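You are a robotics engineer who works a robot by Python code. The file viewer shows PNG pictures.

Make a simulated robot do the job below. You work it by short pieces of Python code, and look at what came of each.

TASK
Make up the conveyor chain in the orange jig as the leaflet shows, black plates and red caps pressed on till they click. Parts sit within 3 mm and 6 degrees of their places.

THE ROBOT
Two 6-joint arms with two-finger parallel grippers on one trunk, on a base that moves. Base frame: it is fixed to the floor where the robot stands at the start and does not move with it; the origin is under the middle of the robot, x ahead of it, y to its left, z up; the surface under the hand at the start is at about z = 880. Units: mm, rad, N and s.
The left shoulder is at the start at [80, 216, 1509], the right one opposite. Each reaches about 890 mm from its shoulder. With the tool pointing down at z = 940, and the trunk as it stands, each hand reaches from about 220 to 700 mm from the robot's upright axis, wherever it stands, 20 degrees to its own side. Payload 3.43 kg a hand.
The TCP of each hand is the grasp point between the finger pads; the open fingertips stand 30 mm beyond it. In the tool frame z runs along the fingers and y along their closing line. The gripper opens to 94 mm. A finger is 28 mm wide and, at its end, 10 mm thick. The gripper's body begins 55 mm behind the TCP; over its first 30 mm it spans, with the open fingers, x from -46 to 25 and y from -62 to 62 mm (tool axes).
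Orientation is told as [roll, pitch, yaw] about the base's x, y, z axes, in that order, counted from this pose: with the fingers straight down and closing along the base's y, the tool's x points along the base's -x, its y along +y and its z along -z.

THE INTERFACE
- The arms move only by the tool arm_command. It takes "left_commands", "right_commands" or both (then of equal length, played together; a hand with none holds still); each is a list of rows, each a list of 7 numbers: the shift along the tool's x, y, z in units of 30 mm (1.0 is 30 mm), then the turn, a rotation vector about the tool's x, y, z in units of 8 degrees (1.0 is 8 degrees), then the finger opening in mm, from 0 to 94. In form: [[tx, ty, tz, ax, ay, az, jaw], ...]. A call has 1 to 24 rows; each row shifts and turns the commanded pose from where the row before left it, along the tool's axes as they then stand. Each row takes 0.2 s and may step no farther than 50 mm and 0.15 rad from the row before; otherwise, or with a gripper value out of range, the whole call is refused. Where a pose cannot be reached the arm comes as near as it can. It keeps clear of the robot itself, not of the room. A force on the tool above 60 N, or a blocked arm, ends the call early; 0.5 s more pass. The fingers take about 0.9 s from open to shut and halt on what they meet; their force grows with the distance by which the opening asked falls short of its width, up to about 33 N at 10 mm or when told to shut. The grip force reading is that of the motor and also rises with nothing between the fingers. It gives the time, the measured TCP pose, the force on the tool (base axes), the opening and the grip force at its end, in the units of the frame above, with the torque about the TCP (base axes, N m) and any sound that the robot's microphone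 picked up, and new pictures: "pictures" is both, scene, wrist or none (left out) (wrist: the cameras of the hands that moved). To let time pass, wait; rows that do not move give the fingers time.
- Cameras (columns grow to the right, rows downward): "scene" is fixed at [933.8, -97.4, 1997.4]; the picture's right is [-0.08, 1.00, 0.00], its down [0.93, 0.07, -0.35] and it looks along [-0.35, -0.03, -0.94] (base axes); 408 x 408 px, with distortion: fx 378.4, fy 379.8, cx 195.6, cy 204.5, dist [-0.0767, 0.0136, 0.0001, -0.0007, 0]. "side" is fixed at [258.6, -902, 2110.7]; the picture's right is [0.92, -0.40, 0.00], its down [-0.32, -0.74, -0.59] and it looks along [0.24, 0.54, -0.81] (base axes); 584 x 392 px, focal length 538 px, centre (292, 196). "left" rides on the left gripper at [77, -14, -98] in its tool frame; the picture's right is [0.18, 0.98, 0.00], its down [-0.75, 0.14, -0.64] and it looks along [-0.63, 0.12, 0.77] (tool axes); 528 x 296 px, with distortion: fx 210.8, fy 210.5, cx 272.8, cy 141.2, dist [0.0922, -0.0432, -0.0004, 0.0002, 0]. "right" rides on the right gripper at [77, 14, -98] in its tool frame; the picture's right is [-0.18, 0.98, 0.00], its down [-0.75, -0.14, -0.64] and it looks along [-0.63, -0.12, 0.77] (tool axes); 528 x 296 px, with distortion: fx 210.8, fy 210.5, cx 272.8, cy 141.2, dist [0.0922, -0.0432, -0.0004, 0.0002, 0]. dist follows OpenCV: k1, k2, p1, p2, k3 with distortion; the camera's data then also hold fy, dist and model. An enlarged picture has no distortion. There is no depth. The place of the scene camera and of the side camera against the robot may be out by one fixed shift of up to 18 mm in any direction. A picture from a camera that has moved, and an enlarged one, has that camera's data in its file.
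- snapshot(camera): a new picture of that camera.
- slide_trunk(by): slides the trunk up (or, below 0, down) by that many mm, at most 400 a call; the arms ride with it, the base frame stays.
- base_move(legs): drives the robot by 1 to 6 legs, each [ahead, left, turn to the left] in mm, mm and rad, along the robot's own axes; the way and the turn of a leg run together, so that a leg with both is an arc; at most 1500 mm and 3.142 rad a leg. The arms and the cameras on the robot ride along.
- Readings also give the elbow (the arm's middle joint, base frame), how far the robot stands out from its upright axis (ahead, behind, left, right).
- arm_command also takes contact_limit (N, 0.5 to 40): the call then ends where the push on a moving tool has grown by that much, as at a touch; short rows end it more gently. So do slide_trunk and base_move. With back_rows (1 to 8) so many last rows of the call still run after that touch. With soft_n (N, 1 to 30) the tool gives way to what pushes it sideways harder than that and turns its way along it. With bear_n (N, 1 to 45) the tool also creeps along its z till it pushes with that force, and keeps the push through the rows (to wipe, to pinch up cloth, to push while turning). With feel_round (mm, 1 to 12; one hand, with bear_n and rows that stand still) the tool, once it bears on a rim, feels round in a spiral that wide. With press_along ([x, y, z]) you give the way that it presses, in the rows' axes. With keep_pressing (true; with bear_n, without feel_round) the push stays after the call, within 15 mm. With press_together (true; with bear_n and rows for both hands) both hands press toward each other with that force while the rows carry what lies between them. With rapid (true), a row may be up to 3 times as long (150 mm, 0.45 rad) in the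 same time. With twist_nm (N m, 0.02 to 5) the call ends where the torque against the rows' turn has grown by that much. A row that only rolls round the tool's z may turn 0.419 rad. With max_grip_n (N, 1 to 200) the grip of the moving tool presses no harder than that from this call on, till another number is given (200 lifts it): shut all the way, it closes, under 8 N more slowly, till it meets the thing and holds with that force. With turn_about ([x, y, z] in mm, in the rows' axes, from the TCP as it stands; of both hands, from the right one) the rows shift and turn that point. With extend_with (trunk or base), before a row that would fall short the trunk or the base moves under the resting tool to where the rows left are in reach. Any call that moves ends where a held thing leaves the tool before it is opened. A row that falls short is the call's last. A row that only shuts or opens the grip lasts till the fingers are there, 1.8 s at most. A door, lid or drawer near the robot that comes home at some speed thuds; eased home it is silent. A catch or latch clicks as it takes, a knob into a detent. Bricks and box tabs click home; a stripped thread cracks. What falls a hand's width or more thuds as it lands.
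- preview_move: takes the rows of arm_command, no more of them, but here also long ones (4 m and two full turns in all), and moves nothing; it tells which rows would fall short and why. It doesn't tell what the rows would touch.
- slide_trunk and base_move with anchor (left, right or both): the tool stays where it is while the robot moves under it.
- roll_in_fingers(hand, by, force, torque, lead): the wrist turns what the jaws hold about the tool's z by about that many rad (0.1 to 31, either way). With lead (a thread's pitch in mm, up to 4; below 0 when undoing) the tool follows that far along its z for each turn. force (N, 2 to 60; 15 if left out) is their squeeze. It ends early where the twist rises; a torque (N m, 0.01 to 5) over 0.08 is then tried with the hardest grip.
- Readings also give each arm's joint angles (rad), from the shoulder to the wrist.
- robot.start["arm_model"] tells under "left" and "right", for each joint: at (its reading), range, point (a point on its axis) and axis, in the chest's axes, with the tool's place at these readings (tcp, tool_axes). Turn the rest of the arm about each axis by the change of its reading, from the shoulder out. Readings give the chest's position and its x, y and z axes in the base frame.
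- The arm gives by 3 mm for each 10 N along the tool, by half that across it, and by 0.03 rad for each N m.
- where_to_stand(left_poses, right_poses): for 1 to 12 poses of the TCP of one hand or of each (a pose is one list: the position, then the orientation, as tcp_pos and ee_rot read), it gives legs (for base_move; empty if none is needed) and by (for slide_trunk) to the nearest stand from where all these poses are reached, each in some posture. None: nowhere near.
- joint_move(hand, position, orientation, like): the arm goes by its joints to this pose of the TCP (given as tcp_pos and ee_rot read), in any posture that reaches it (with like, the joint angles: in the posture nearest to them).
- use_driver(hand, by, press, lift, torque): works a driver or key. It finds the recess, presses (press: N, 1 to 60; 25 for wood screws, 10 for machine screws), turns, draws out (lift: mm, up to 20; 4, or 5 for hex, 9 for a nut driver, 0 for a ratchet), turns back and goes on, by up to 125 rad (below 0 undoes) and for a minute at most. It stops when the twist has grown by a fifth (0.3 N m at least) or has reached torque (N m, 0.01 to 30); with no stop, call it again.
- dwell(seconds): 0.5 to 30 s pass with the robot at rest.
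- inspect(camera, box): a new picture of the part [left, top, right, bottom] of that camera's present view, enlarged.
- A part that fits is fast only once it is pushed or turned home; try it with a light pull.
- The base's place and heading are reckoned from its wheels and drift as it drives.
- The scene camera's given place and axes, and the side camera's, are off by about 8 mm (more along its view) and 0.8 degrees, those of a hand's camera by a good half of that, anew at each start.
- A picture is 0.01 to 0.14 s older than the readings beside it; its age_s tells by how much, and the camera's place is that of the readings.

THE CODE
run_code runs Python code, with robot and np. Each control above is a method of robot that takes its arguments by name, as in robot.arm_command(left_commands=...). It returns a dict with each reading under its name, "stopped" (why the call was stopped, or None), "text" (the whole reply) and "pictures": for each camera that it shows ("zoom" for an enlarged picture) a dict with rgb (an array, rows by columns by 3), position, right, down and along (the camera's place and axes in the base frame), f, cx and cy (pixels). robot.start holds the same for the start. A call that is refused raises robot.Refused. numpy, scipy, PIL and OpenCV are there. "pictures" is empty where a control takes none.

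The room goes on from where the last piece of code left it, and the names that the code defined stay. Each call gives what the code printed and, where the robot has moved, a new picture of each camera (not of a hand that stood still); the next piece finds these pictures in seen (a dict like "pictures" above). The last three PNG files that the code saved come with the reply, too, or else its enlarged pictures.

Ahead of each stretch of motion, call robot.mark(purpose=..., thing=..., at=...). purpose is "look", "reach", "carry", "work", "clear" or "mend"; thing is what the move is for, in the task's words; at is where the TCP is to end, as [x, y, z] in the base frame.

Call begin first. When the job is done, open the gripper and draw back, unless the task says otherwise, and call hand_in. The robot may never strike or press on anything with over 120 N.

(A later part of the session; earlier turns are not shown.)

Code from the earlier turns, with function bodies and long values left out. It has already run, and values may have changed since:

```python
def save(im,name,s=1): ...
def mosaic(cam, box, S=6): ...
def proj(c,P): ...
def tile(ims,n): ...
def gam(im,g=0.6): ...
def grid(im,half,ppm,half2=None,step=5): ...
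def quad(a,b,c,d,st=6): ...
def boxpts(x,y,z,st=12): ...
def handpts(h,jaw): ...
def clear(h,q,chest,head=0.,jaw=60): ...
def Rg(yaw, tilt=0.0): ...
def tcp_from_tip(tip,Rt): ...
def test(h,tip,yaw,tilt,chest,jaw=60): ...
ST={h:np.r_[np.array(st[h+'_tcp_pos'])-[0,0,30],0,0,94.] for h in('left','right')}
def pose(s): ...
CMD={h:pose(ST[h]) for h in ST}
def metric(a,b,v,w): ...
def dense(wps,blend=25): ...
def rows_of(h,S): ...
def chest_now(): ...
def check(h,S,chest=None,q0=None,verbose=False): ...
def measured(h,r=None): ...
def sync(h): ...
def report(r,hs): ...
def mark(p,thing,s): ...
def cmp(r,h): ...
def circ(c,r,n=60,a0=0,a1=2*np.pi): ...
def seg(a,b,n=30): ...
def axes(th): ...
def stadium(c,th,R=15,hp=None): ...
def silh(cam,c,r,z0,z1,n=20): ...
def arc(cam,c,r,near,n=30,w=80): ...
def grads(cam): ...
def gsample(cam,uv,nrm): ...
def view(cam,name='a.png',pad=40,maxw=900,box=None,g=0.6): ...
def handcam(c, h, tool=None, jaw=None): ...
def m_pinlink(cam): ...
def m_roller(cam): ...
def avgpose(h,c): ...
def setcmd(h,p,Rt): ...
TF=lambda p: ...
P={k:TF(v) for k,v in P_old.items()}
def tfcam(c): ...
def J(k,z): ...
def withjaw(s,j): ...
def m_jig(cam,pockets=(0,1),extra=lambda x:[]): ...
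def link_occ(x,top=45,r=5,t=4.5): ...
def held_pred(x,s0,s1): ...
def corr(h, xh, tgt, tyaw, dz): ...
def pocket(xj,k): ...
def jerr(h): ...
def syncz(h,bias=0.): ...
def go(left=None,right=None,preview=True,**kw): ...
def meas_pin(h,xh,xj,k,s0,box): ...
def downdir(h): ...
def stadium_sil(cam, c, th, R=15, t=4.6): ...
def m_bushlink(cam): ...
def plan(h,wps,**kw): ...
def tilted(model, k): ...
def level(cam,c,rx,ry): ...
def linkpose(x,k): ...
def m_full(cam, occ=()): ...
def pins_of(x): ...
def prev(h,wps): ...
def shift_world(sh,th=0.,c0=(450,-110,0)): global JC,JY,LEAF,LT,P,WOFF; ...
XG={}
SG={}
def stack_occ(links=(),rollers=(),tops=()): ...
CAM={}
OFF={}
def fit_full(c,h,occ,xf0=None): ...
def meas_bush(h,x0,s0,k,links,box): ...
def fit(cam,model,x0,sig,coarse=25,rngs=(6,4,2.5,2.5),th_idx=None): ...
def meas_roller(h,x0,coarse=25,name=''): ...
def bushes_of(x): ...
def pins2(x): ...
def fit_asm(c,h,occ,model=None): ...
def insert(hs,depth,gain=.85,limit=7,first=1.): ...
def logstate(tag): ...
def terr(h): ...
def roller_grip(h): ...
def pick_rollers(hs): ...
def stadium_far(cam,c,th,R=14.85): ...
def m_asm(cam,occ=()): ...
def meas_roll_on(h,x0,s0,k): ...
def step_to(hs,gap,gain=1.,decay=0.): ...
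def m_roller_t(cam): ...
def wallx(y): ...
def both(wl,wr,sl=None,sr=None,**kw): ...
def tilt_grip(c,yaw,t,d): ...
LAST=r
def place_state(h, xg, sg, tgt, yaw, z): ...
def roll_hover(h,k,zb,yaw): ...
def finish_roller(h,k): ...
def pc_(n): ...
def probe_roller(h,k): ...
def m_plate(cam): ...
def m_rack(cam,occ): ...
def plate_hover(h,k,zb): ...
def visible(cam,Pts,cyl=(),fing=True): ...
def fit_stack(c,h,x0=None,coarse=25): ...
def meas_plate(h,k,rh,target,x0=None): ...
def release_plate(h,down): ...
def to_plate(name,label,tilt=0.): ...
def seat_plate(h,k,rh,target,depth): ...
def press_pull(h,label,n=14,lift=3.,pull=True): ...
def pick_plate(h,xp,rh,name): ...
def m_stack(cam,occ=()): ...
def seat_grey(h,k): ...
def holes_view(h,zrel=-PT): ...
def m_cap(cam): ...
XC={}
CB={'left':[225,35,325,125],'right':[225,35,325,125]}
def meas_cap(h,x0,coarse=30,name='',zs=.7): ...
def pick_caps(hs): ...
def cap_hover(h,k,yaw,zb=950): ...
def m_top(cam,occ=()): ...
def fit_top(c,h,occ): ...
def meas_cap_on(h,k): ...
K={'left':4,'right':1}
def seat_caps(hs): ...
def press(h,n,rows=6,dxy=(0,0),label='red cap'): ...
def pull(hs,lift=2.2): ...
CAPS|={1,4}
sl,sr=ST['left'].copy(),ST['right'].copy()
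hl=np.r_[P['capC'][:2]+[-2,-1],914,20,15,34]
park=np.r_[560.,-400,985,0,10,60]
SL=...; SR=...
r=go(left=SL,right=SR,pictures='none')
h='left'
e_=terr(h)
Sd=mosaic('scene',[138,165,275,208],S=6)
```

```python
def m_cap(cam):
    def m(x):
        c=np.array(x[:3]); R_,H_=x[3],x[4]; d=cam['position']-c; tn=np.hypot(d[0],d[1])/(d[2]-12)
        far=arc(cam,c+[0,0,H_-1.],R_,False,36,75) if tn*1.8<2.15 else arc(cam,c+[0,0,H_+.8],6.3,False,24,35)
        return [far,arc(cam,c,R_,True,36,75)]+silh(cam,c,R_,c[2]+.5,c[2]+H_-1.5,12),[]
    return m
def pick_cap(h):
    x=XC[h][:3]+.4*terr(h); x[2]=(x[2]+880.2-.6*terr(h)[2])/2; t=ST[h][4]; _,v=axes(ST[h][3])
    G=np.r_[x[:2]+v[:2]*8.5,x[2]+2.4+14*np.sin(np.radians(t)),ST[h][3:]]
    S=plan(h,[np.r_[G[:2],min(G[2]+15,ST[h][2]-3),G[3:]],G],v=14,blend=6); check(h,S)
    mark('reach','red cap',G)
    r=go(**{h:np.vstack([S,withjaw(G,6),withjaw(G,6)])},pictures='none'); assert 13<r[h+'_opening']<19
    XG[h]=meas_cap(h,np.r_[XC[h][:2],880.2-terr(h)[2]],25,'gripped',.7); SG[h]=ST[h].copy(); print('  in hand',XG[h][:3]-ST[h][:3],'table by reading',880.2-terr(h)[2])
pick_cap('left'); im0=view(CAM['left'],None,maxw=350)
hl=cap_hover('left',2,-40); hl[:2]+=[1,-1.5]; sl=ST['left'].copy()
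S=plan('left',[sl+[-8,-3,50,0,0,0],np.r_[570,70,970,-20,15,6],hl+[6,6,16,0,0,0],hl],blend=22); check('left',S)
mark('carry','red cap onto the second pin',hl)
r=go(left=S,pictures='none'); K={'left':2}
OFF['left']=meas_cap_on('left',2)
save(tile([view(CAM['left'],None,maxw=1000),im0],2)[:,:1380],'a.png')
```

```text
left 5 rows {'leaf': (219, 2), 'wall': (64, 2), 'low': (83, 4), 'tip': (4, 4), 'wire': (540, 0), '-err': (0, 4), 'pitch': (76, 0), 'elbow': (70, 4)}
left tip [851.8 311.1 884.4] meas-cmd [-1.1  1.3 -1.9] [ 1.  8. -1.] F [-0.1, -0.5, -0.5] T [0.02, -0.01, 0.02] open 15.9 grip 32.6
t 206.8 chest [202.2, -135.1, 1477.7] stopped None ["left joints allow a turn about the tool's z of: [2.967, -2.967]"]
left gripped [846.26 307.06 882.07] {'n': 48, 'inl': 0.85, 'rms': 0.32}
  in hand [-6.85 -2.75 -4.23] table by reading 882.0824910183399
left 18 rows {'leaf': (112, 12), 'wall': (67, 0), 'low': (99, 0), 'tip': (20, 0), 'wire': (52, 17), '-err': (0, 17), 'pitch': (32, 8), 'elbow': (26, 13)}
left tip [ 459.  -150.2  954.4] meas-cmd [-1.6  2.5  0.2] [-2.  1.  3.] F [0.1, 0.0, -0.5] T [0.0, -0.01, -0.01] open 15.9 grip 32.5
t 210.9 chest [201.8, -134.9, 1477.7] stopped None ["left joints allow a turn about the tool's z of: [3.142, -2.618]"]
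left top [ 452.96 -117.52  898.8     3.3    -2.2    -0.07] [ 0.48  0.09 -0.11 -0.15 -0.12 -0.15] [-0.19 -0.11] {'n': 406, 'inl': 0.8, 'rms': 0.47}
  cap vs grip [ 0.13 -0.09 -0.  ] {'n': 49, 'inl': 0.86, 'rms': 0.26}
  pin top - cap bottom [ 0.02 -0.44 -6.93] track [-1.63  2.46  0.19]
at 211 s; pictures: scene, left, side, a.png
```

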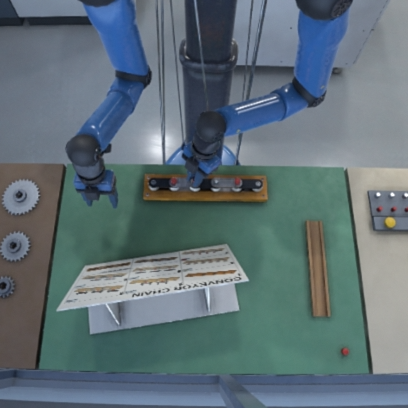

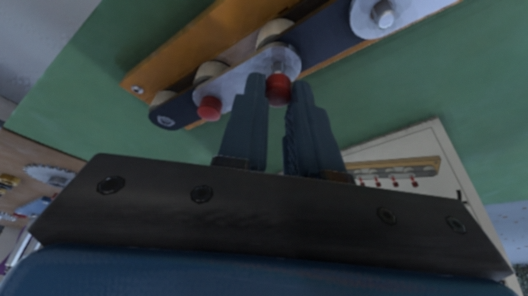

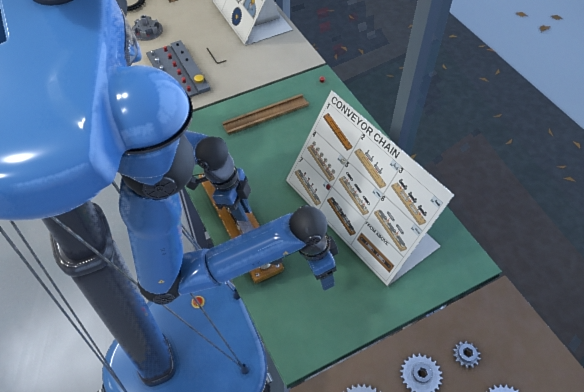

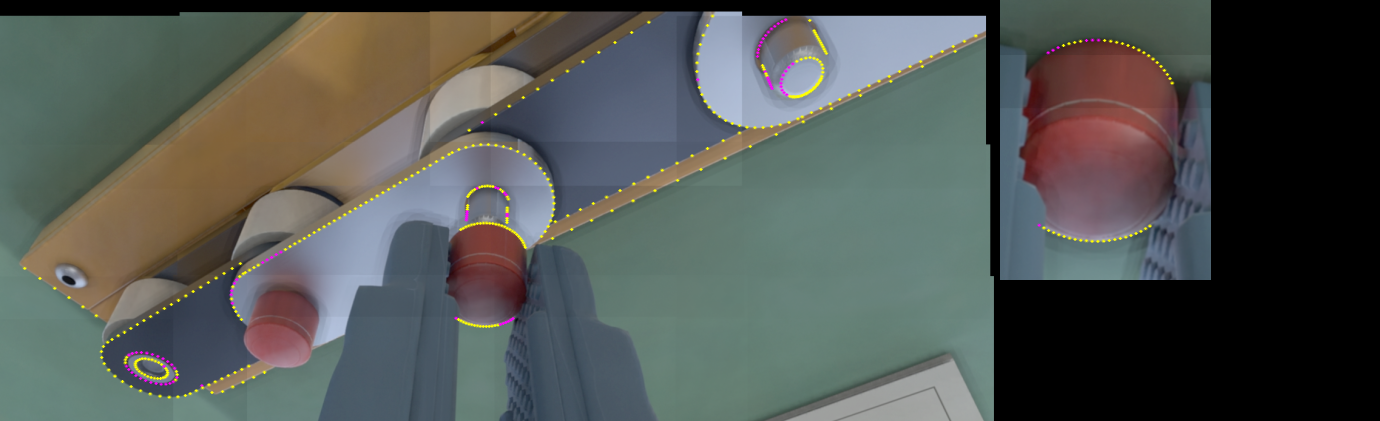

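```python
def start_cap(h):
    step_to([h],2.5,decay=.2); OFF[h]=meas_cap_on(h,K[h])
    if np.abs(OFF[h][:2]).max()>1.3:
        step_to([h],1.6,gain=.9); OFF[h]=meas_cap_on(h,K[h])
    assert np.abs(OFF[h][:2]).max()<1.3
    r=insert([h],5.0,gain=.9,limit=5,first=.8); OFF[h]=meas_cap_on(h,K[h])
    c=CAM[h]; y,d=held_pred(XG[h],SG[h],ST[h]); uv=proj(c,y[:3])[0]; view(c,maxw=550,box=[uv[0]-130,uv[1]-130,uv[0]+130,uv[1]+130])
start_cap('left')
```

```text
left tip [ 459.7 -149.3  948.5] meas-cmd [-0.6  3.3 -1.3] [-2.  1.  3.] F [0.5, -0.8, -0.6] T [-0.03, 0.01, 0.01] open 15.9 grip 32.7
t 211.5 chest [201.9, -135.0, 1477.7] stopped None ["left joints allow a turn about the tool's z of: [3.142, -2.618]"]
left top [ 453.2  -118.23  899.29    3.43   -0.2     1.14] [-0.26  0.15 -0.18 -0.08 -0.17 -0.21] [-0.27 -0.14] {'n': 388, 'inl': 0.82, 'rms': 0.5}
  cap vs grip [ 0.13 -0.09 -0.  ] {'n': 49, 'inl': 0.86, 'rms': 0.26}
  pin top - cap bottom [ 0.84 -2.02 -2.07] track [-0.62  3.3  -1.28]
left tip [ 459.4 -154.7  949.2] meas-cmd [-1.7 -0.3 -0.1] [-2.  1.  3.] F [-0.4, -1.1, -0.1] T [-0.01, -0.01, 0.01] open 15.9 grip 32.7
t 212.4 chest [201.9, -135.2, 1477.7] stopped None ["left joints allow a turn about the tool's z of: [3.142, -2.618]"]
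left top [ 453.09 -116.42  898.63    3.34   -1.28    0.49] [ 0.36  0.12 -0.15 -0.21 -0.15 -0.19] [-0.22  0.08] {'n': 393, 'inl': 0.77, 'rms': 0.46}
  cap vs grip [ 0.16 -0.07 -0.  ] {'n': 48, 'inl': 0.85, 'rms': 0.3}
  pin top - cap bottom [-0.19  2.26 -2.22] track [-1.68 -0.28 -0.1 ]
Traceback (most recent call last):
  File "code101", line 9, in <module>
    start_cap('left')
    ~~~~~~~~~^^^^^^^^
  File "code101", line 6, in start_cap
    assert np.abs(OFF[h][:2]).max()<1.3
           ^^^^^^^^^^^^^^^^^^^^^^^^^^^^
AssertionError
at 212 s; pictures: scene, left, side, 1996_zoom.png, 1997_zoom.png, 1998_zoom.png
```

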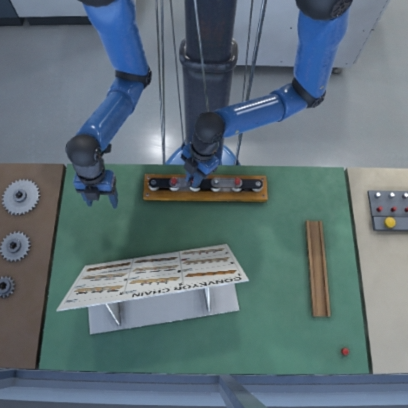

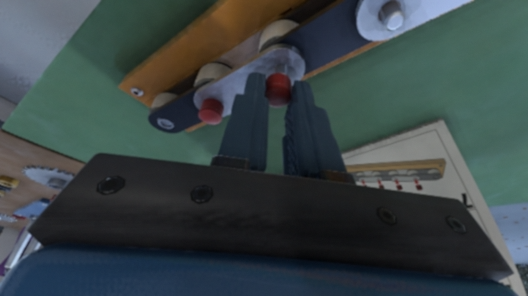

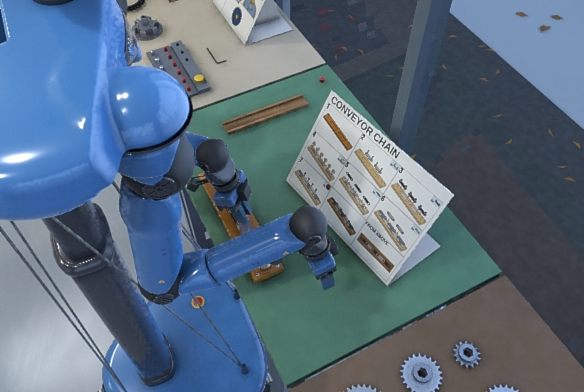

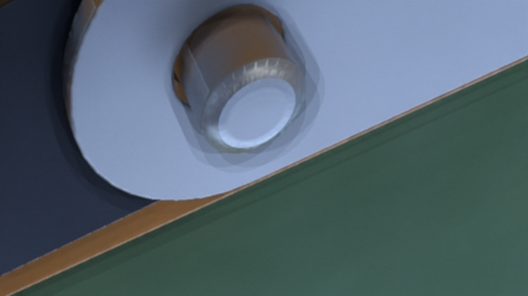

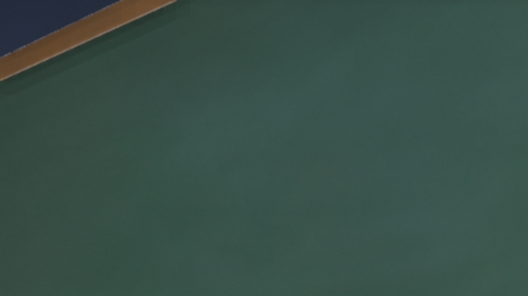

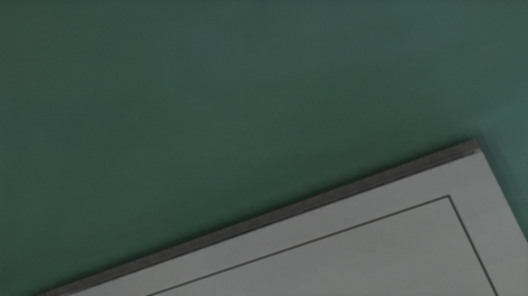

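```python
s=ST['left']+[0,.6,-1.0,0,0,0]
r=go(left=[(ST['left']+s)/2,s],pictures='none'); OFF['left']=meas_cap_on('left',2)
h='left'
if np.abs(OFF[h][:2]).max()<1.2:
    r=insert([h],5.0,gain=.7,limit=5,first=.4); OFF[h]=meas_cap_on(h,K[h])
c=CAM[h]; y,d=held_pred(XG[h],SG[h],ST[h]); uv=proj(c,y[:3])[0]; view(c,maxw=550,box=[uv[0]-130,uv[1]-130,uv[0]+130,uv[1]+130])
```

```text
left tip [ 459.5 -154.2  946. ] meas-cmd [-1.6 -0.4 -2.3] [-2.  1.  3.] F [0.0, 0.5, 0.3] T [0.0, 0.0, -0.01] open 15.9 grip 32.5
t 212.9 chest [202.0, -135.2, 1477.7] stopped None ["left joints allow a turn about the tool's z of: [3.142, -2.618]"]
left top [ 452.79 -115.71  899.2     3.39    0.14    1.57] [ 0.24  0.24 -0.29 -0.21 -0.23 -0.29] [-0.26 -0.44] {'n': 391, 'inl': 0.82, 'rms': 0.49}
  cap vs grip [ 0.13 -0.1  -0.  ] {'n': 48, 'inl': 0.88, 'rms': 0.33}
  pin top - cap bottom [-0.22  2.22 -0.71] track [-1.58 -0.38 -2.3 ]
at 213 s; pictures: scene, side, a.png
```

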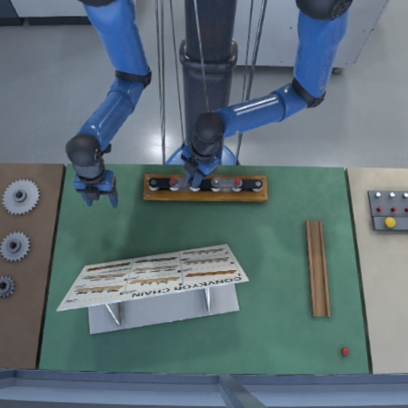

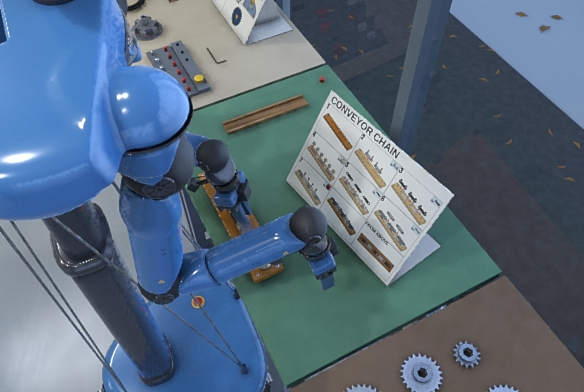

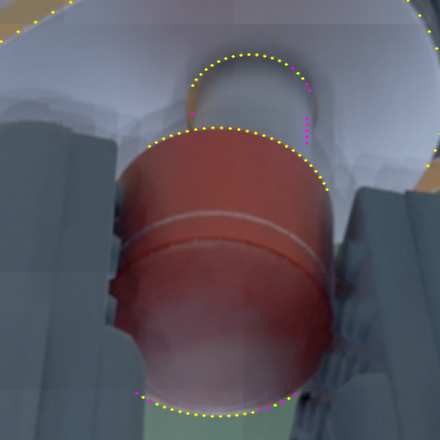

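```python
s=ST['left']+[-.2,1.5,0.2,0,0,0]
r=go(left=[(ST['left']+s)/2,s],pictures='none'); OFF['left']=meas_cap_on('left',2)
if np.abs(OFF[h][:2]).max()<1.2:
    r=insert([h],5.0,gain=.7,limit=5,first=.3); OFF[h]=meas_cap_on(h,K[h])
c=CAM[h]; y,d=held_pred(XG[h],SG[h],ST[h]); uv=proj(c,y[:3])[0]; view(c,maxw=550,box=[uv[0]-130,uv[1]-130,uv[0]+130,uv[1]+130])
```

```text
left tip [ 458.6 -150.8  949. ] meas-cmd [-2.3  1.5  0.5] [-2.  1.  3.] F [-0.1, -0.5, -0.6] T [-0.01, 0.02, -0.03] open 15.9 grip 32.2
t 213.6 chest [201.9, -135.1, 1477.7] stopped None ["left joints allow a turn about the tool's z of: [3.142, -2.618]"]
left top [ 453.88 -117.    898.78    3.36   -0.38    1.41] [ 0.17  0.21 -0.26 -0.14 -0.2  -0.25] [-0.26 -0.47] {'n': 389, 'inl': 0.82, 'rms': 0.47}
  cap vs grip [ 0.14 -0.09 -0.  ] {'n': 49, 'inl': 0.86, 'rms': 0.24}
  pin top - cap bottom [ 1.01 -0.64 -1.31] track [-2.28  1.52  0.5 ]
left tip [ 460.3 -151.3  945.1] meas-cmd [-1.3  1.5  2.9] [-0.  3.  3.] F [-0.5, -0.2, 1.4] T [-0.03, 0.01, 0.01] open 15.9 grip 32.7
t 215.2 chest [201.8, -135.2, 1477.7] stopped stopped in row 5 (left hand): the force on the tool changed by as much as was asked; the commanded pose now lies on the row's line, as far along as the tool got ["left joints allow a turn about the tool's z of: [3.142, -2.618]", "stopped in row 5 (left hand): the force on the tool changed by as much as was asked; the commanded pose now lies on the row's line, as far along as the tool got"]
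below target top: {'left': np.float64(2.1)}
left top [ 453.38 -117.26  897.76    3.38   -0.74    1.12] [ 0.19  0.24 -0.3  -0.17 -0.22 -0.27] [-0.26 -0.48] {'n': 383, 'inl': 0.81, 'rms': 0.46}
  cap vs grip [ 0.14 -0.08 -0.  ] {'n': 48, 'inl': 0.85, 'rms': 0.24}
  pin top - cap bottom [-0.15 -0.4   1.1 ] track [-1.29  1.47  0.01]
at 215 s; pictures: scene, side, a.png
```

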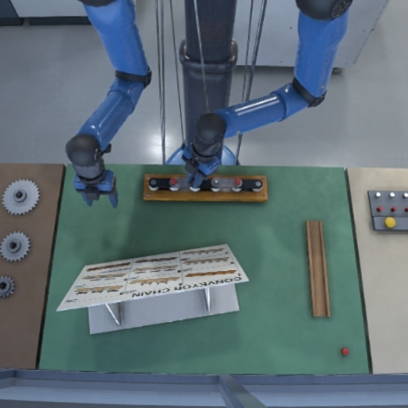

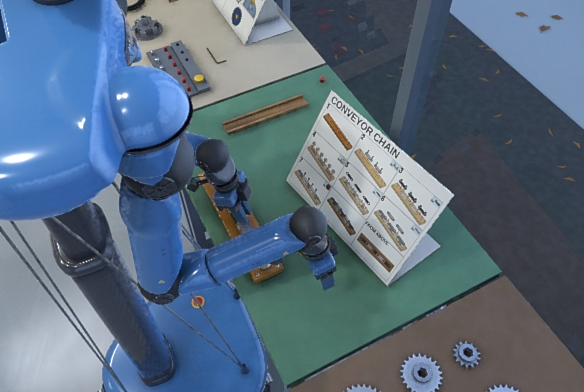

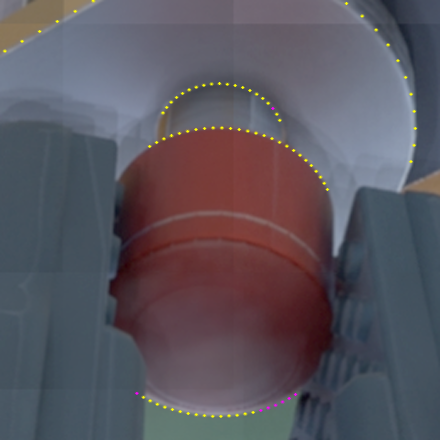

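```python
r=press('left',14,6,(-.1,-.2))
OFF['left']=meas_cap_on('left',2)
c=CAM[h]; y,d=held_pred(XG[h],SG[h],ST[h]); uv=proj(c,y[:3])[0]; view(c,maxw=550,box=[uv[0]-160,uv[1]-130,uv[0]+160,uv[1]+130])
```

```text
left tip [ 459.9 -150.2  937.8] meas-cmd [-1.7  2.9 -7.3] [-3. -2.  2.] F [-1.0, 3.1, 14.8] T [0.12, 0.02, -0.01] open 15.9 grip 32.4
t 216.5 chest [201.8, -133.1, 1476.7] stopped None ["left joints allow a turn about the tool's z of: [3.142, -2.618]", 'heard: snap']
left top [ 453.86 -117.86  897.85    3.42   -0.08    2.61] [ 0.   -0.   -0.    0.04 -0.2  -0.25] [-0.27 -0.51] {'n': 351, 'inl': 0.87, 'rms': 0.49}
  cap vs grip [ 0.13 -0.04 -0.  ] {'n': 48, 'inl': 0.83, 'rms': 0.32}
  pin top - cap bottom [ 0.13 -1.05  8.43] track [-1.69  2.87 -0.03]
at 217 s; pictures: scene, left, side, a.png
```

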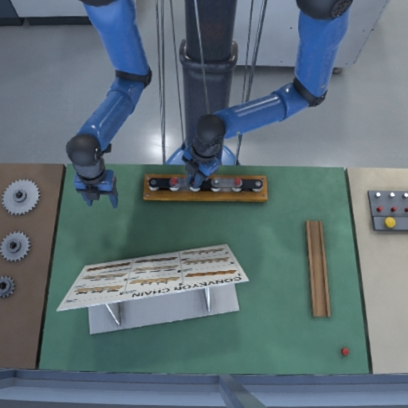

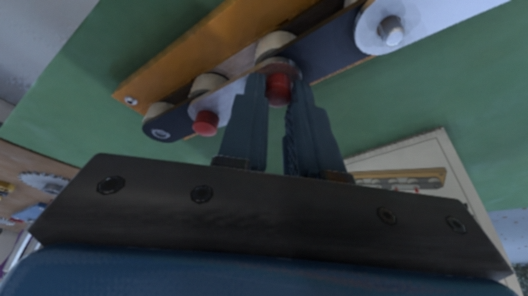

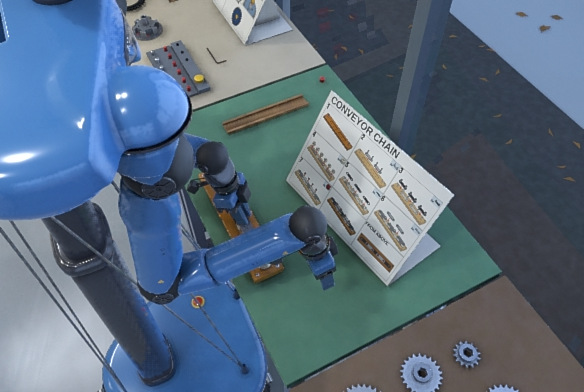

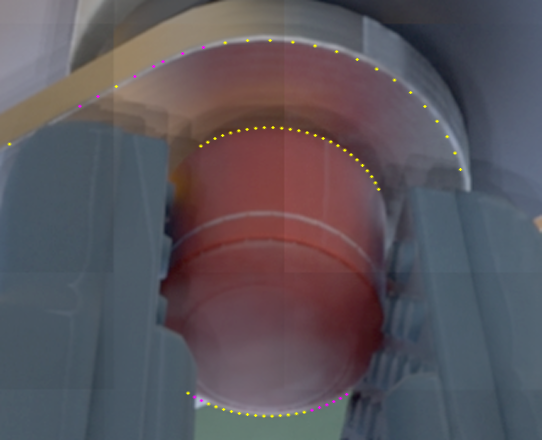

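```python
pull(['left'],2.4)
ok=LAST['left_mean force'][2]<-1.5
print(ok); assert ok
CAPS|={2}
s=ST['left']-[0,0,1.3,0,0,0]; mark('clear','let go of the red cap',s)
r=go(left=[s,withjaw(s,34)],pictures='none'); s=ST['left'].copy()
hl=np.r_[P['capD'][:2]+[0,-2],914,20,28,34]
S=plan('left',[np.r_[s[:2],968,s[3:]],np.r_[570,70,970,-15,18,34],np.r_[hl[0]-35,hl[1]-18,945,hl[3:]],hl],blend=16); check('left',S)
mark('reach','last red cap',hl)
r=go(left=S,pictures='none')
CB['left']=[225,15,325,115]
e_=terr(h); XC[h]=meas_cap(h,np.r_[P['capD'][:2]+[2,0]-e_[:2],880.2-e_[2]],45)
view(CAM[h],maxw=300)
```

```text
left tip [ 460.6 -151.5  938.7] meas-cmd [-0.7  1.5 -1.5] [0. 8. 2.] F [-4.5, 1.5, -3.1] T [0.03, 0.16, -0.01] open 15.9 grip 32.6
t 217.4 chest [202.3, -132.7, 1478.1] stopped None ["left joints allow a turn about the tool's z of: [3.142, -2.618]"]
left pull [-3.75, 0.51, -3.22] rose 0.8
True
left tip [ 461.  -151.9  938.9] meas-cmd [-0.5  1.  -0. ] [4. 2. 2.] F [-0.3, -0.5, -0.5] T [0.02, 0.05, 0.0] open 33.9 grip 0.0
t 218.3 chest [203.3, -134.1, 1479.1] stopped None ["left joints allow a turn about the tool's z of: [3.142, -2.618]"]
left 18 rows {'leaf': (109, 7), 'wall': (36, 17), 'low': (91, 17), 'tip': (28, 17), 'wire': (51, 0), '-err': (0, 17), 'pitch': (36, 1), 'elbow': (26, 4)}
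left tip [899.7 297.2 913.8] meas-cmd [-1.6  2.3 -0.1] [ 1.  5. -6.] F [-0.3, 1.1, -0.7] T [-0.04, 0.02, 0.01] open 33.9 grip 0.1
t 222.5 chest [202.0, -134.6, 1478.4] stopped None ["left joints allow a turn about the tool's z of: [2.967, -2.967]"]
left  [904.77 296.29 881.09] {'n': 84, 'inl': 0.95, 'rms': 0.39}
at 223 s; pictures: scene, left, side, a.png
```

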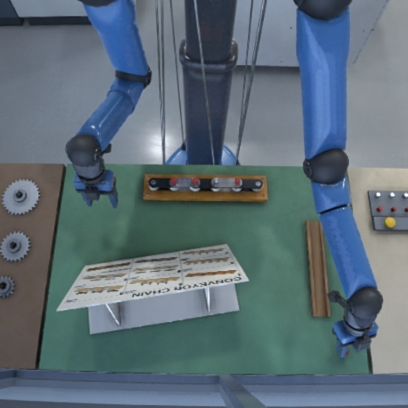

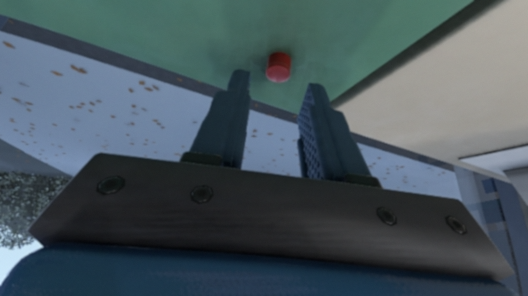

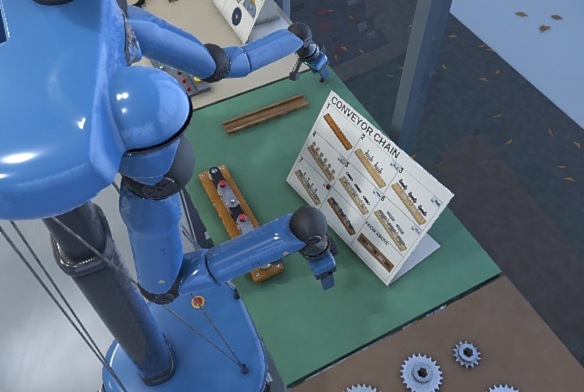

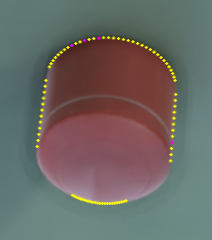

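```python
XC['left'][2]+=0.8
pick_cap('left'); im0=view(CAM['left'],None,maxw=350)
hl=cap_hover('left',3,-35); hl[:2]+=[1.3,-1.2]; sl=ST['left'].copy()
S=plan('left',[sl+[-12,-4,45,0,0,0],np.r_[580,90,972,-15,28,6],hl+[6,6,16,0,0,0],hl],blend=22); check('left',S)
mark('carry','last red cap onto the third pin',hl)
r=go(left=S,pictures='none'); K={'left':3}
OFF['left']=meas_cap_on('left',3)
save(tile([view(CAM['left'],None,maxw=1000),im0],2)[:,:1380],'a.png')
```

```text
left 4 rows {'leaf': (197, 0), 'wall': (25, 2), 'low': (67, 3), 'tip': (4, 3), 'wire': (551, 0), '-err': (0, 3), 'pitch': (109, 0), 'elbow': (54, 3)}
left tip [909.8 300.5 889.7] meas-cmd [-2.1  0.3 -0.2] [0. 7. 2.] F [-0.6, 0.5, 0.7] T [0.01, 0.01, 0.01] open 16.3 grip 33.2
t 224.5 chest [202.2, -134.5, 1478.4] stopped None ["left joints allow a turn about the tool's z of: [2.967, -2.967]"]
left gripped [904.84 297.3  880.31] {'n': 58, 'inl': 0.88, 'rms': 0.21}
  in hand [-7.28 -2.83 -9.72] table by reading 880.4133693283484
left 17 rows {'leaf': (121, 11), 'wall': (32, 0), 'low': (83, 0), 'tip': (21, 0), 'wire': (66, 16), '-err': (0, 16), 'pitch': (60, 8), 'elbow': (19, 14)}
left tip [459.7 -87.3 959.5] meas-cmd [ 1.9  1.6 -0.1] [ 2.  4. -2.] F [0.3, 0.5, 0.9] T [0.02, -0.02, 0.01] open 16.3 grip 33.0
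t 228.4 chest [201.8, -134.8, 1478.4] stopped None ["left joints allow a turn about the tool's z of: [3.316, -2.618]"]
left top [ 451.18 -116.88  899.23    3.73   -2.18    1.06] [-0.    0.    0.   -0.02 -0.11 -0.14] [-0.02  0.11] {'n': 390, 'inl': 0.83, 'rms': 0.42}
  cap vs grip [ 0.14 -0.07 -0.01] {'n': 58, 'inl': 0.97, 'rms': 0.27}
  pin top - cap bottom [-2.44 -0.63 -6.64] track [ 1.92  1.56 -0.11]
at 228 s; pictures: scene, left, side, a.png
```

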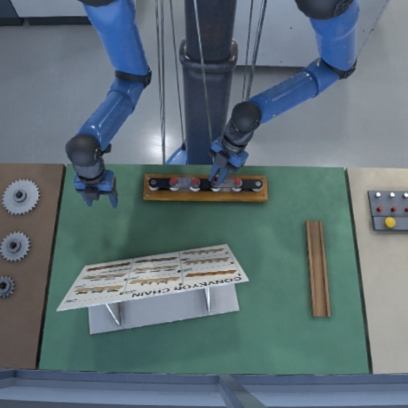

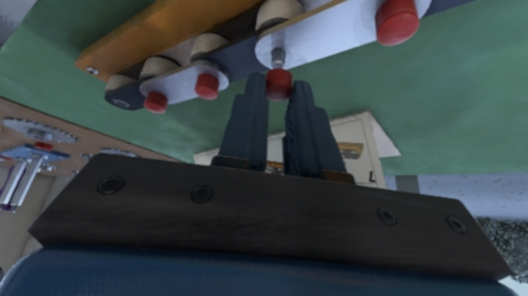

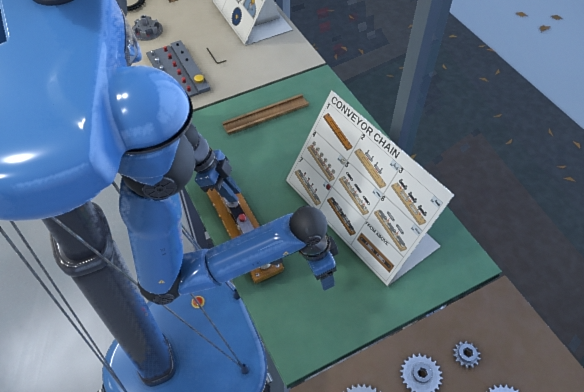

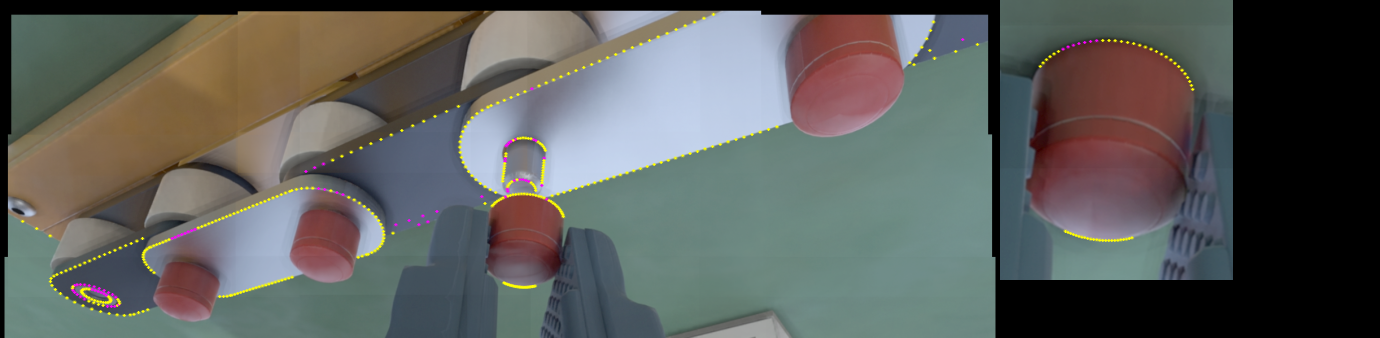

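```python
print(ST['left'], OFF['left'])
step_to(['left'],2.5,gain=0.7,decay=0)
OFF['left']=meas_cap_on('left',3)
print(OFF['left'], terr('left'))
```

```text
[457.91 -88.94 959.72 -35.    28.     6.  ] [-2.44 -0.63 -6.64]
left tip [456.3 -87.8 955.4] meas-cmd [ 0.2  1.5 -0.1] [ 3.  3. -1.] F [0.7, -1.0, -0.3] T [-0.04, -0.01, -0.01] open 16.3 grip 33.0
t 229.1 chest [201.9, -134.5, 1478.4] stopped None ["left joints allow a turn about the tool's z of: [3.316, -2.618]"]
left top [ 451.98 -117.09  898.58    3.74   -2.02    1.35] [-0.   -0.    0.   -0.01 -0.09 -0.11] [-0.06  0.03] {'n': 357, 'inl': 0.83, 'rms': 0.42}
  cap vs grip [ 0.16 -0.06 -0.01] {'n': 58, 'inl': 1.0, 'rms': 0.32}
  pin top - cap bottom [ 0.11 -0.39 -3.14] track [ 0.23  1.51 -0.07]
[ 0.11 -0.39 -3.14] [ 0.23  1.51 -0.07]
at 229 s; pictures: scene, left, side, 2114_zoom.png, 2115_zoom.png, 2116_zoom.png
```

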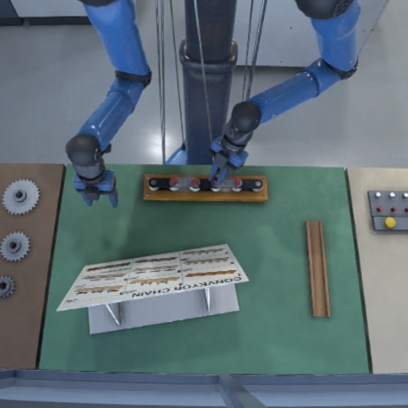

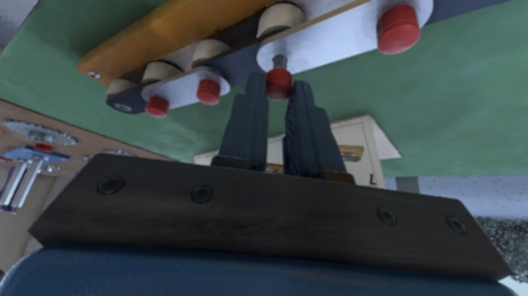

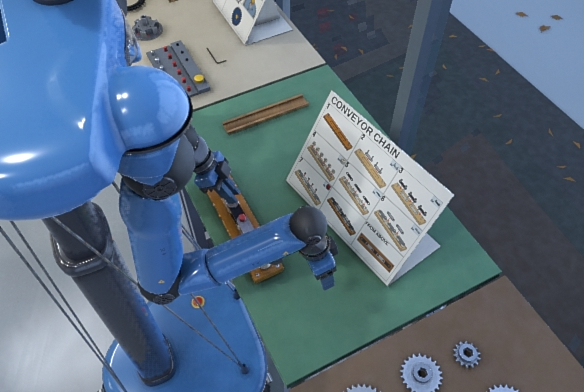

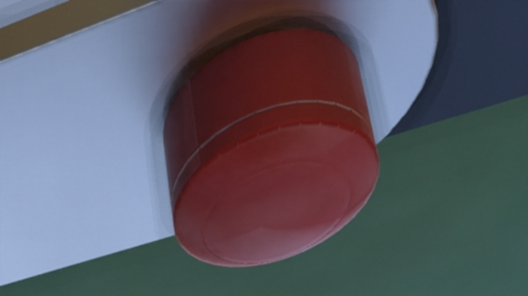

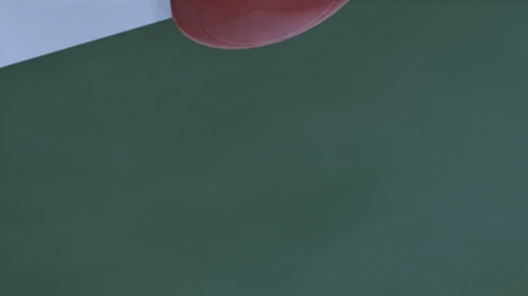

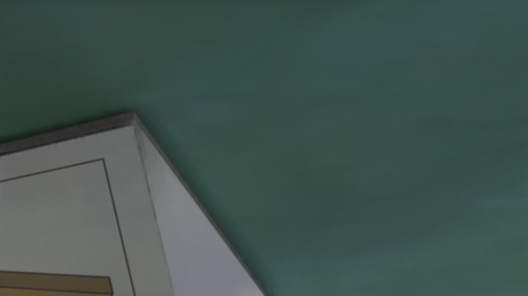

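```python
r=insert(['left'],4.0,gain=.7,limit=5,first=.5)
OFF['left']=meas_cap_on('left',3)
```

```text
left tip [455.8 -88.1 947.5] meas-cmd [-0.3  1.5 -0.8] [ 3.  3. -1.] F [-0.3, -0.1, -0.9] T [-0.01, -0.05, -0.02] open 16.3 grip 33.0
t 230.5 chest [202.1, -134.6, 1478.4] stopped None ["left joints allow a turn about the tool's z of: [3.316, -2.618]"]
below target top: {'left': np.float64(4.0)}
left top [ 452.23 -117.62  898.46    3.79   -1.31    0.78] [ 0.    0.    0.   -0.04 -0.17 -0.21] [0.01 0.02] {'n': 338, 'inl': 0.82, 'rms': 0.45}
  cap vs grip [ 0.14 -0.07 -0.01] {'n': 58, 'inl': 0.98, 'rms': 0.33}
  pin top - cap bottom [ 0.1  -0.72  3.9 ] track [-0.35  1.48 -0.83]
at 230 s; pictures: scene, left, side, 2130_zoom.png, 2131_zoom.png, 2132_zoom.png
```

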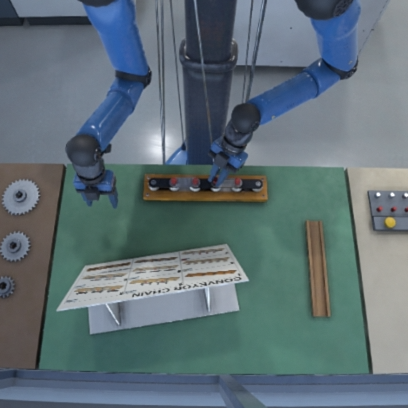

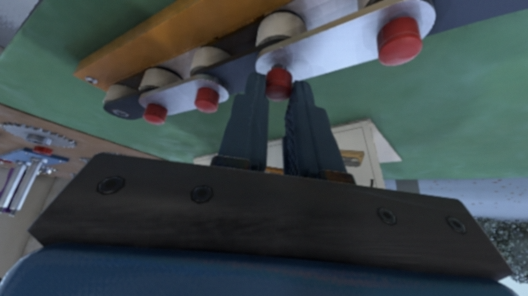

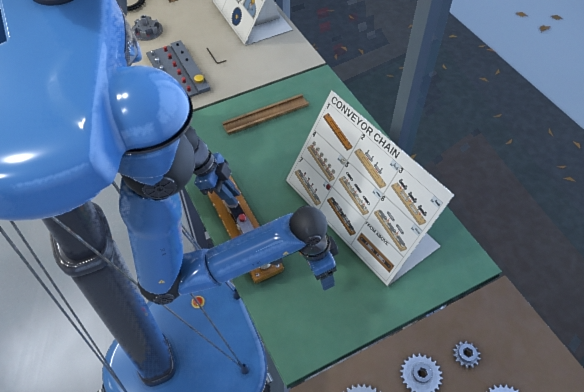

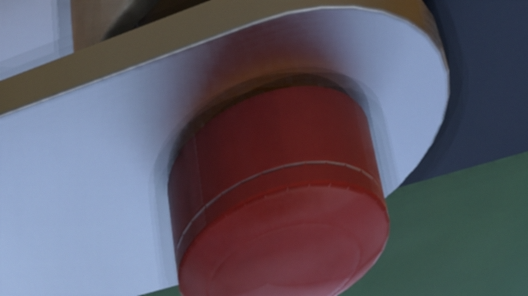

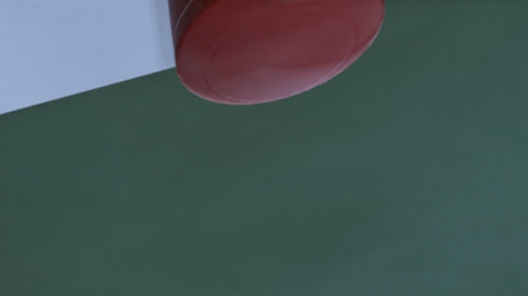

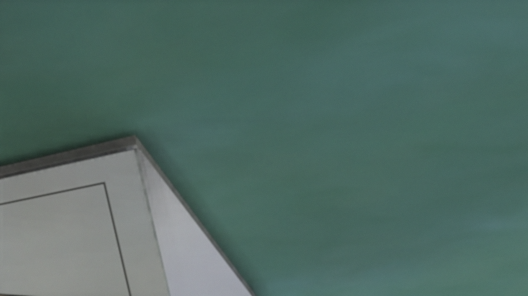

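```python
r=press('left',14,6,(0.0,-0.3))
print(r['text'][-900:])
OFF['left']=meas_cap_on('left',3)
view(CAM['left'],'a.png',maxw=1000,box=[0,0,1800,750]);
```

```text
left tip [455.1 -88.2 944.3] meas-cmd [-1.2  1.8 -4.2] [-0. -4. -0.] F [-0.1, 1.2, 12.3] T [0.04, -0.07, 0.01] open 16.3 grip 33.3
t 231.8 chest [200.7, -133.3, 1479.1] stopped None ["left joints allow a turn about the tool's z of: [3.316, -2.618]", 'heard: snap']
.2, 12.3]
left_mean force: [-0.57, 2.18, 12.69]
left_torque: [0.04, -0.07, 0.01]
left_opening: 16.3
left_gripper_force: 33.3
left_joint angles: [-0.909, -0.632, 0.0, 2.278, -0.152, -1.176, 0.321]
left_elbow: [168.7, 227.0, 1162.8]
right_tcp_pos: [553.8, -397.5, 1014.1]
right_ee_rot: [-0.005, -0.176, -0.003]
right_wrist_force: [-0.8, -0.1, 1.0]
right_mean force: [0.02, -0.02, 0.19]
right_torque: [0.0, 0.03, -0.03]
right_opening: 60.1
right_gripper_force: 0.1
right_joint angles: [0.195, -0.274, 0.0, 2.267, 0.03, -1.822, -0.183]
right_elbow: [219.5, -335.5, 1119.2]
left joints allow a turn about the tool's z of: [3.316, -2.618]
trunk travel left (down, up): [-810.0, 30.0]
robot x, y, heading: [200.5, -131.4, -0.006]
stands out: [387.0, 387.0, 439.0, 380.0]
chest position: [200.7, -133.3, 1479.1]
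chest axes: [[1.0, -0.0007, 0.0008], [0.0007, 1.0, -0.0002], [-0.0008, 0.0002, 1.0]]
heard: snap
left top [ 452.36 -117.29  898.62    3.56   -1.31    1.61] [-0. -0. -0.  0.  0. -0.] [-0.09  0.06] {'n': 310, 'inl': 0.81, 'rms': 0.47}
  cap vs grip [ 0.1  -0.01 -0.  ] {'n': 58, 'inl': 0.93, 'rms': 0.35}
  pin top - cap bottom [ 0.67 -0.02  8.24] track [-1.25  1.78 -0.05]
at 232 s; pictures: scene, left, side, a.png
```

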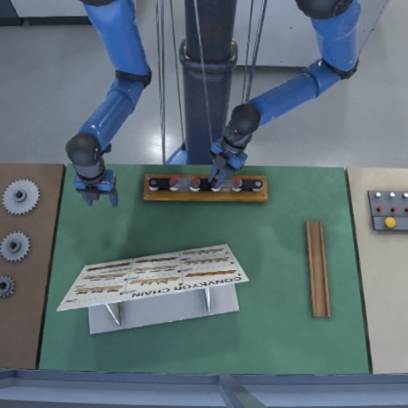

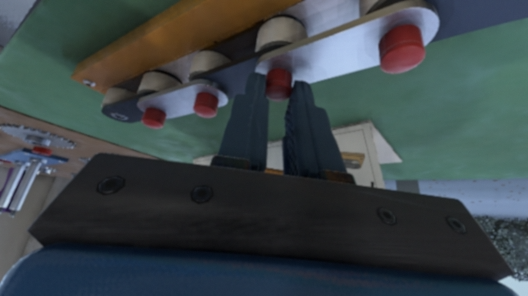

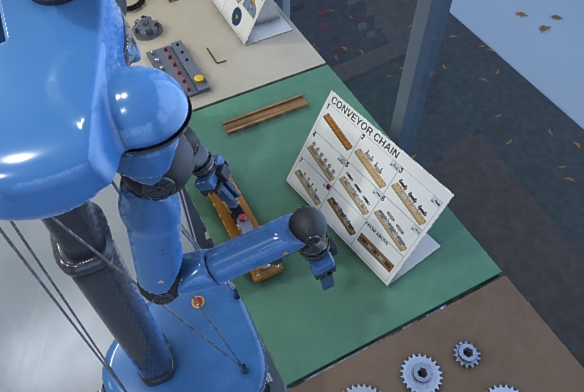

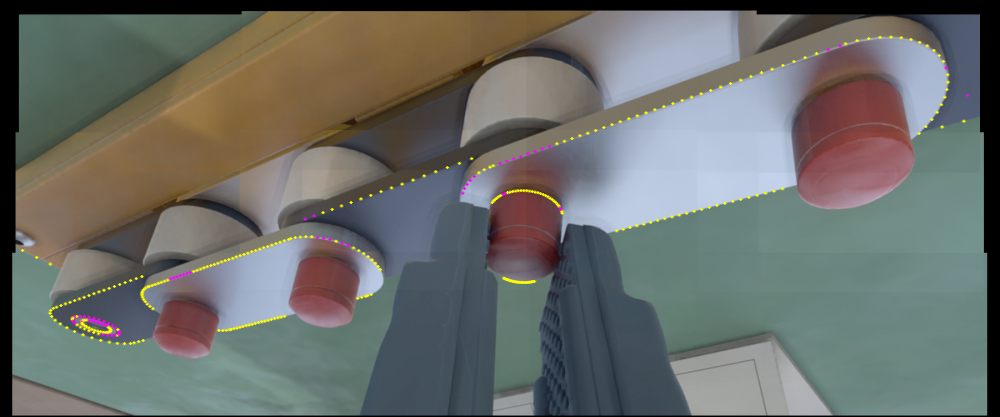

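```python
pull(['left'],2.4)
OFF['left']=meas_cap_on('left',3)
view(CAM['left'],'a.png',maxw=1000,box=[0,0,1800,750]);
```

```text
left tip [455.1 -88.1 944.3] meas-cmd [-1.2  1.9 -2.4] [-0. -4. -2.] F [1.3, 1.0, 3.5] T [0.04, -0.07, 0.0] open 16.3 grip 32.8
t 232.7 chest [202.8, -133.3, 1479.2] stopped None ["left joints allow a turn about the tool's z of: [3.316, -2.618]"]
left pull [1.72, 0.27, 3.04] rose 0.0
left top [ 452.4  -117.39  901.2     3.64   -1.65    0.75] [ 0.  0. -0. -0.  0.  0.] [-0.1   0.01] {'n': 307, 'inl': 0.83, 'rms': 0.46}
  cap vs grip [ 0.1  -0.01 -0.  ] {'n': 58, 'inl': 0.93, 'rms': 0.3}
  pin top - cap bottom [ 0.63 -0.11  8.41] track [-1.25  1.88 -2.45]
at 233 s; pictures: scene, side, a.png
```

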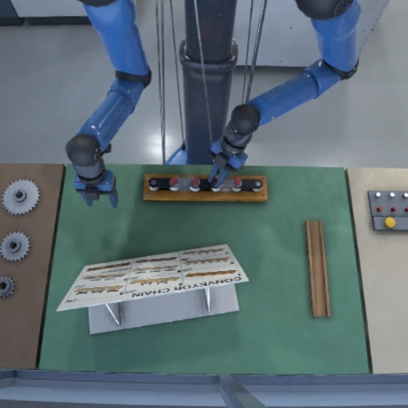

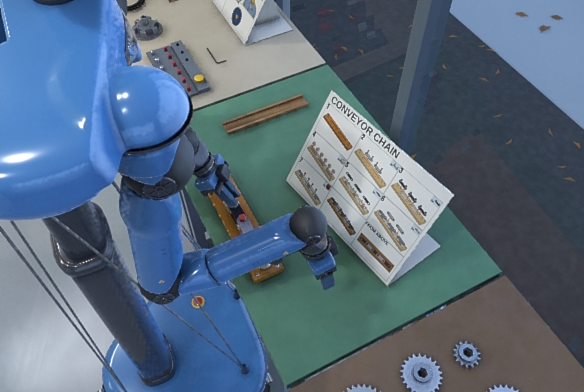

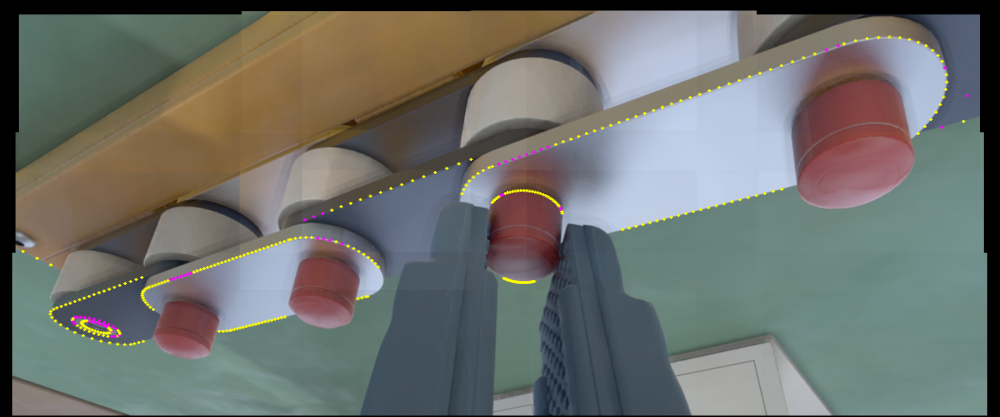

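```python
z0=(measured('left')[0]+30*measured('left')[1][:,2])[2]
s1=ST['left']+[0,0,1.8,0,0,0]
mark('work','light pull on the red cap',s1)
r=go(left=[s1,s1,s1],pictures='none')
print(r['left_mean force'], (measured('left')[0]+30*measured('left')[1][:,2])[2]-z0)
OFF['left']=meas_cap_on('left',3)
view(CAM['left'],'a.png',maxw=1000,box=[0,0,1800,750]);
```

```text
left tip [454.5 -88.1 944.3] meas-cmd [-1.6  1.9 -4.1] [ 1.  4. -3.] F [1.7, 0.0, -5.4] T [-0.02, -0.07, -0.03] open 16.3 grip 33.4
t 233.4 chest [203.1, -133.4, 1479.1] stopped None ["left joints allow a turn about the tool's z of: [3.316, -2.618]"]
[0.9, -0.35, -4.86] 0.001407197378739511
left top [ 452.55 -117.54  903.22    3.83   -1.97    0.2 ] [ 0.  0.  0.  0.  0. -0.] [-0.06 -0.01] {'n': 307, 'inl': 0.83, 'rms': 0.48}
  cap vs grip [ 0.1  -0.01 -0.  ] {'n': 58, 'inl': 0.93, 'rms': 0.33}
  pin top - cap bottom [ 0.65 -0.25  8.62] track [-1.65  1.88 -4.15]
at 233 s; pictures: scene, side, a.png
```

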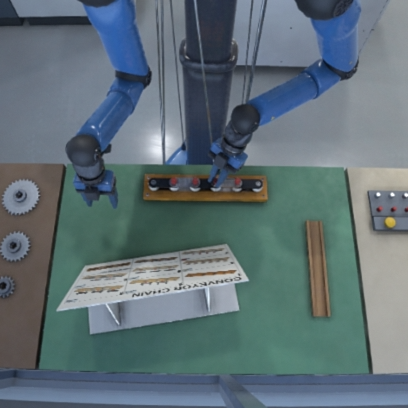

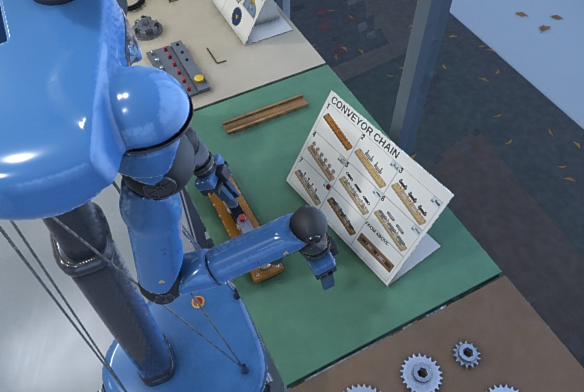

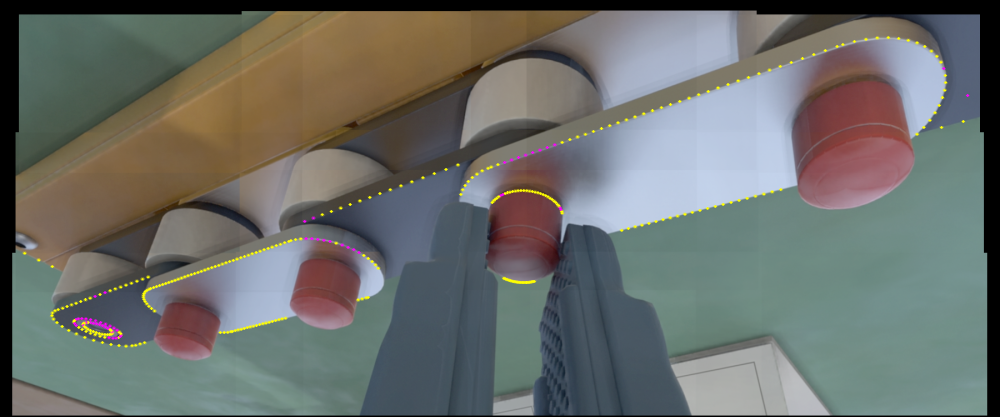

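```python
s=ST['left']-[0,0,1.5,0,0,0]
park=np.array([520,110,1000,-15,15,34.])
so=withjaw(s,34)
S=plan('left',[np.r_[so[:2],985,so[3:]],park],start=so)
print(S.round(1))
check('left',S)
mark('clear','let go of the red cap and draw back',park)
r=go(left=[s,so],pictures='none')
print(r['left_opening'])
r=go(left=S,pictures='none')
CAPS.add(3)
c=mosaic('scene',[138,165,275,208],S=6); save(gam(c['rgb'],0.7),'a.png')
```

```text
[[ 456.3  -89.9  962.2  -35.    28.    34. ]
 [ 461.3  -74.2  985.3  -33.4   27.    34. ]
 [ 473.1  -37.2  989.   -29.7   24.6   34. ]
 [ 484.9   -0.2  991.7  -26.    22.2   34. ]
 [ 496.6   36.7  994.5  -22.3   19.8   34. ]
 [ 508.3   73.4  997.3  -18.7   17.4   34. ]
 [ 516.1   97.8  999.1  -16.2   15.8   34. ]
 [ 520.   110.  1000.   -15.    15.    34. ]]
left 8 rows {'leaf': (165, 3), 'wall': (410, 7), 'low': (139, 0), 'tip': (77, 0), 'wire': (64, 0), '-err': (0, 7), 'pitch': (26, 7), 'elbow': (10, 3)}
left tip [455.7 -88.6 945.7] meas-cmd [-0.5  1.4 -1.2] [ 0.  2. -3.] F [0.1, 0.3, -1.1] T [-0.02, -0.02, 0.04] open 33.8 grip 0.1
t 234.1 chest [202.3, -133.6, 1479.3] stopped None ["left joints allow a turn about the tool's z of: [3.316, -2.618]"]
33.8
left tip [520.6 113.6 995.9] meas-cmd [ 0.6  3.6 -4.1] [-0. -1. -0.] F [0.3, -0.5, 0.5] T [0.0, 0.0, 0.04] open 33.8 grip 0.2
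t 236.1 chest [202.9, -133.4, 1479.2] stopped None ["left joints allow a turn about the tool's z of: [2.443, -3.491]"]
at 236 s; pictures: scene, left, side, a.png
```

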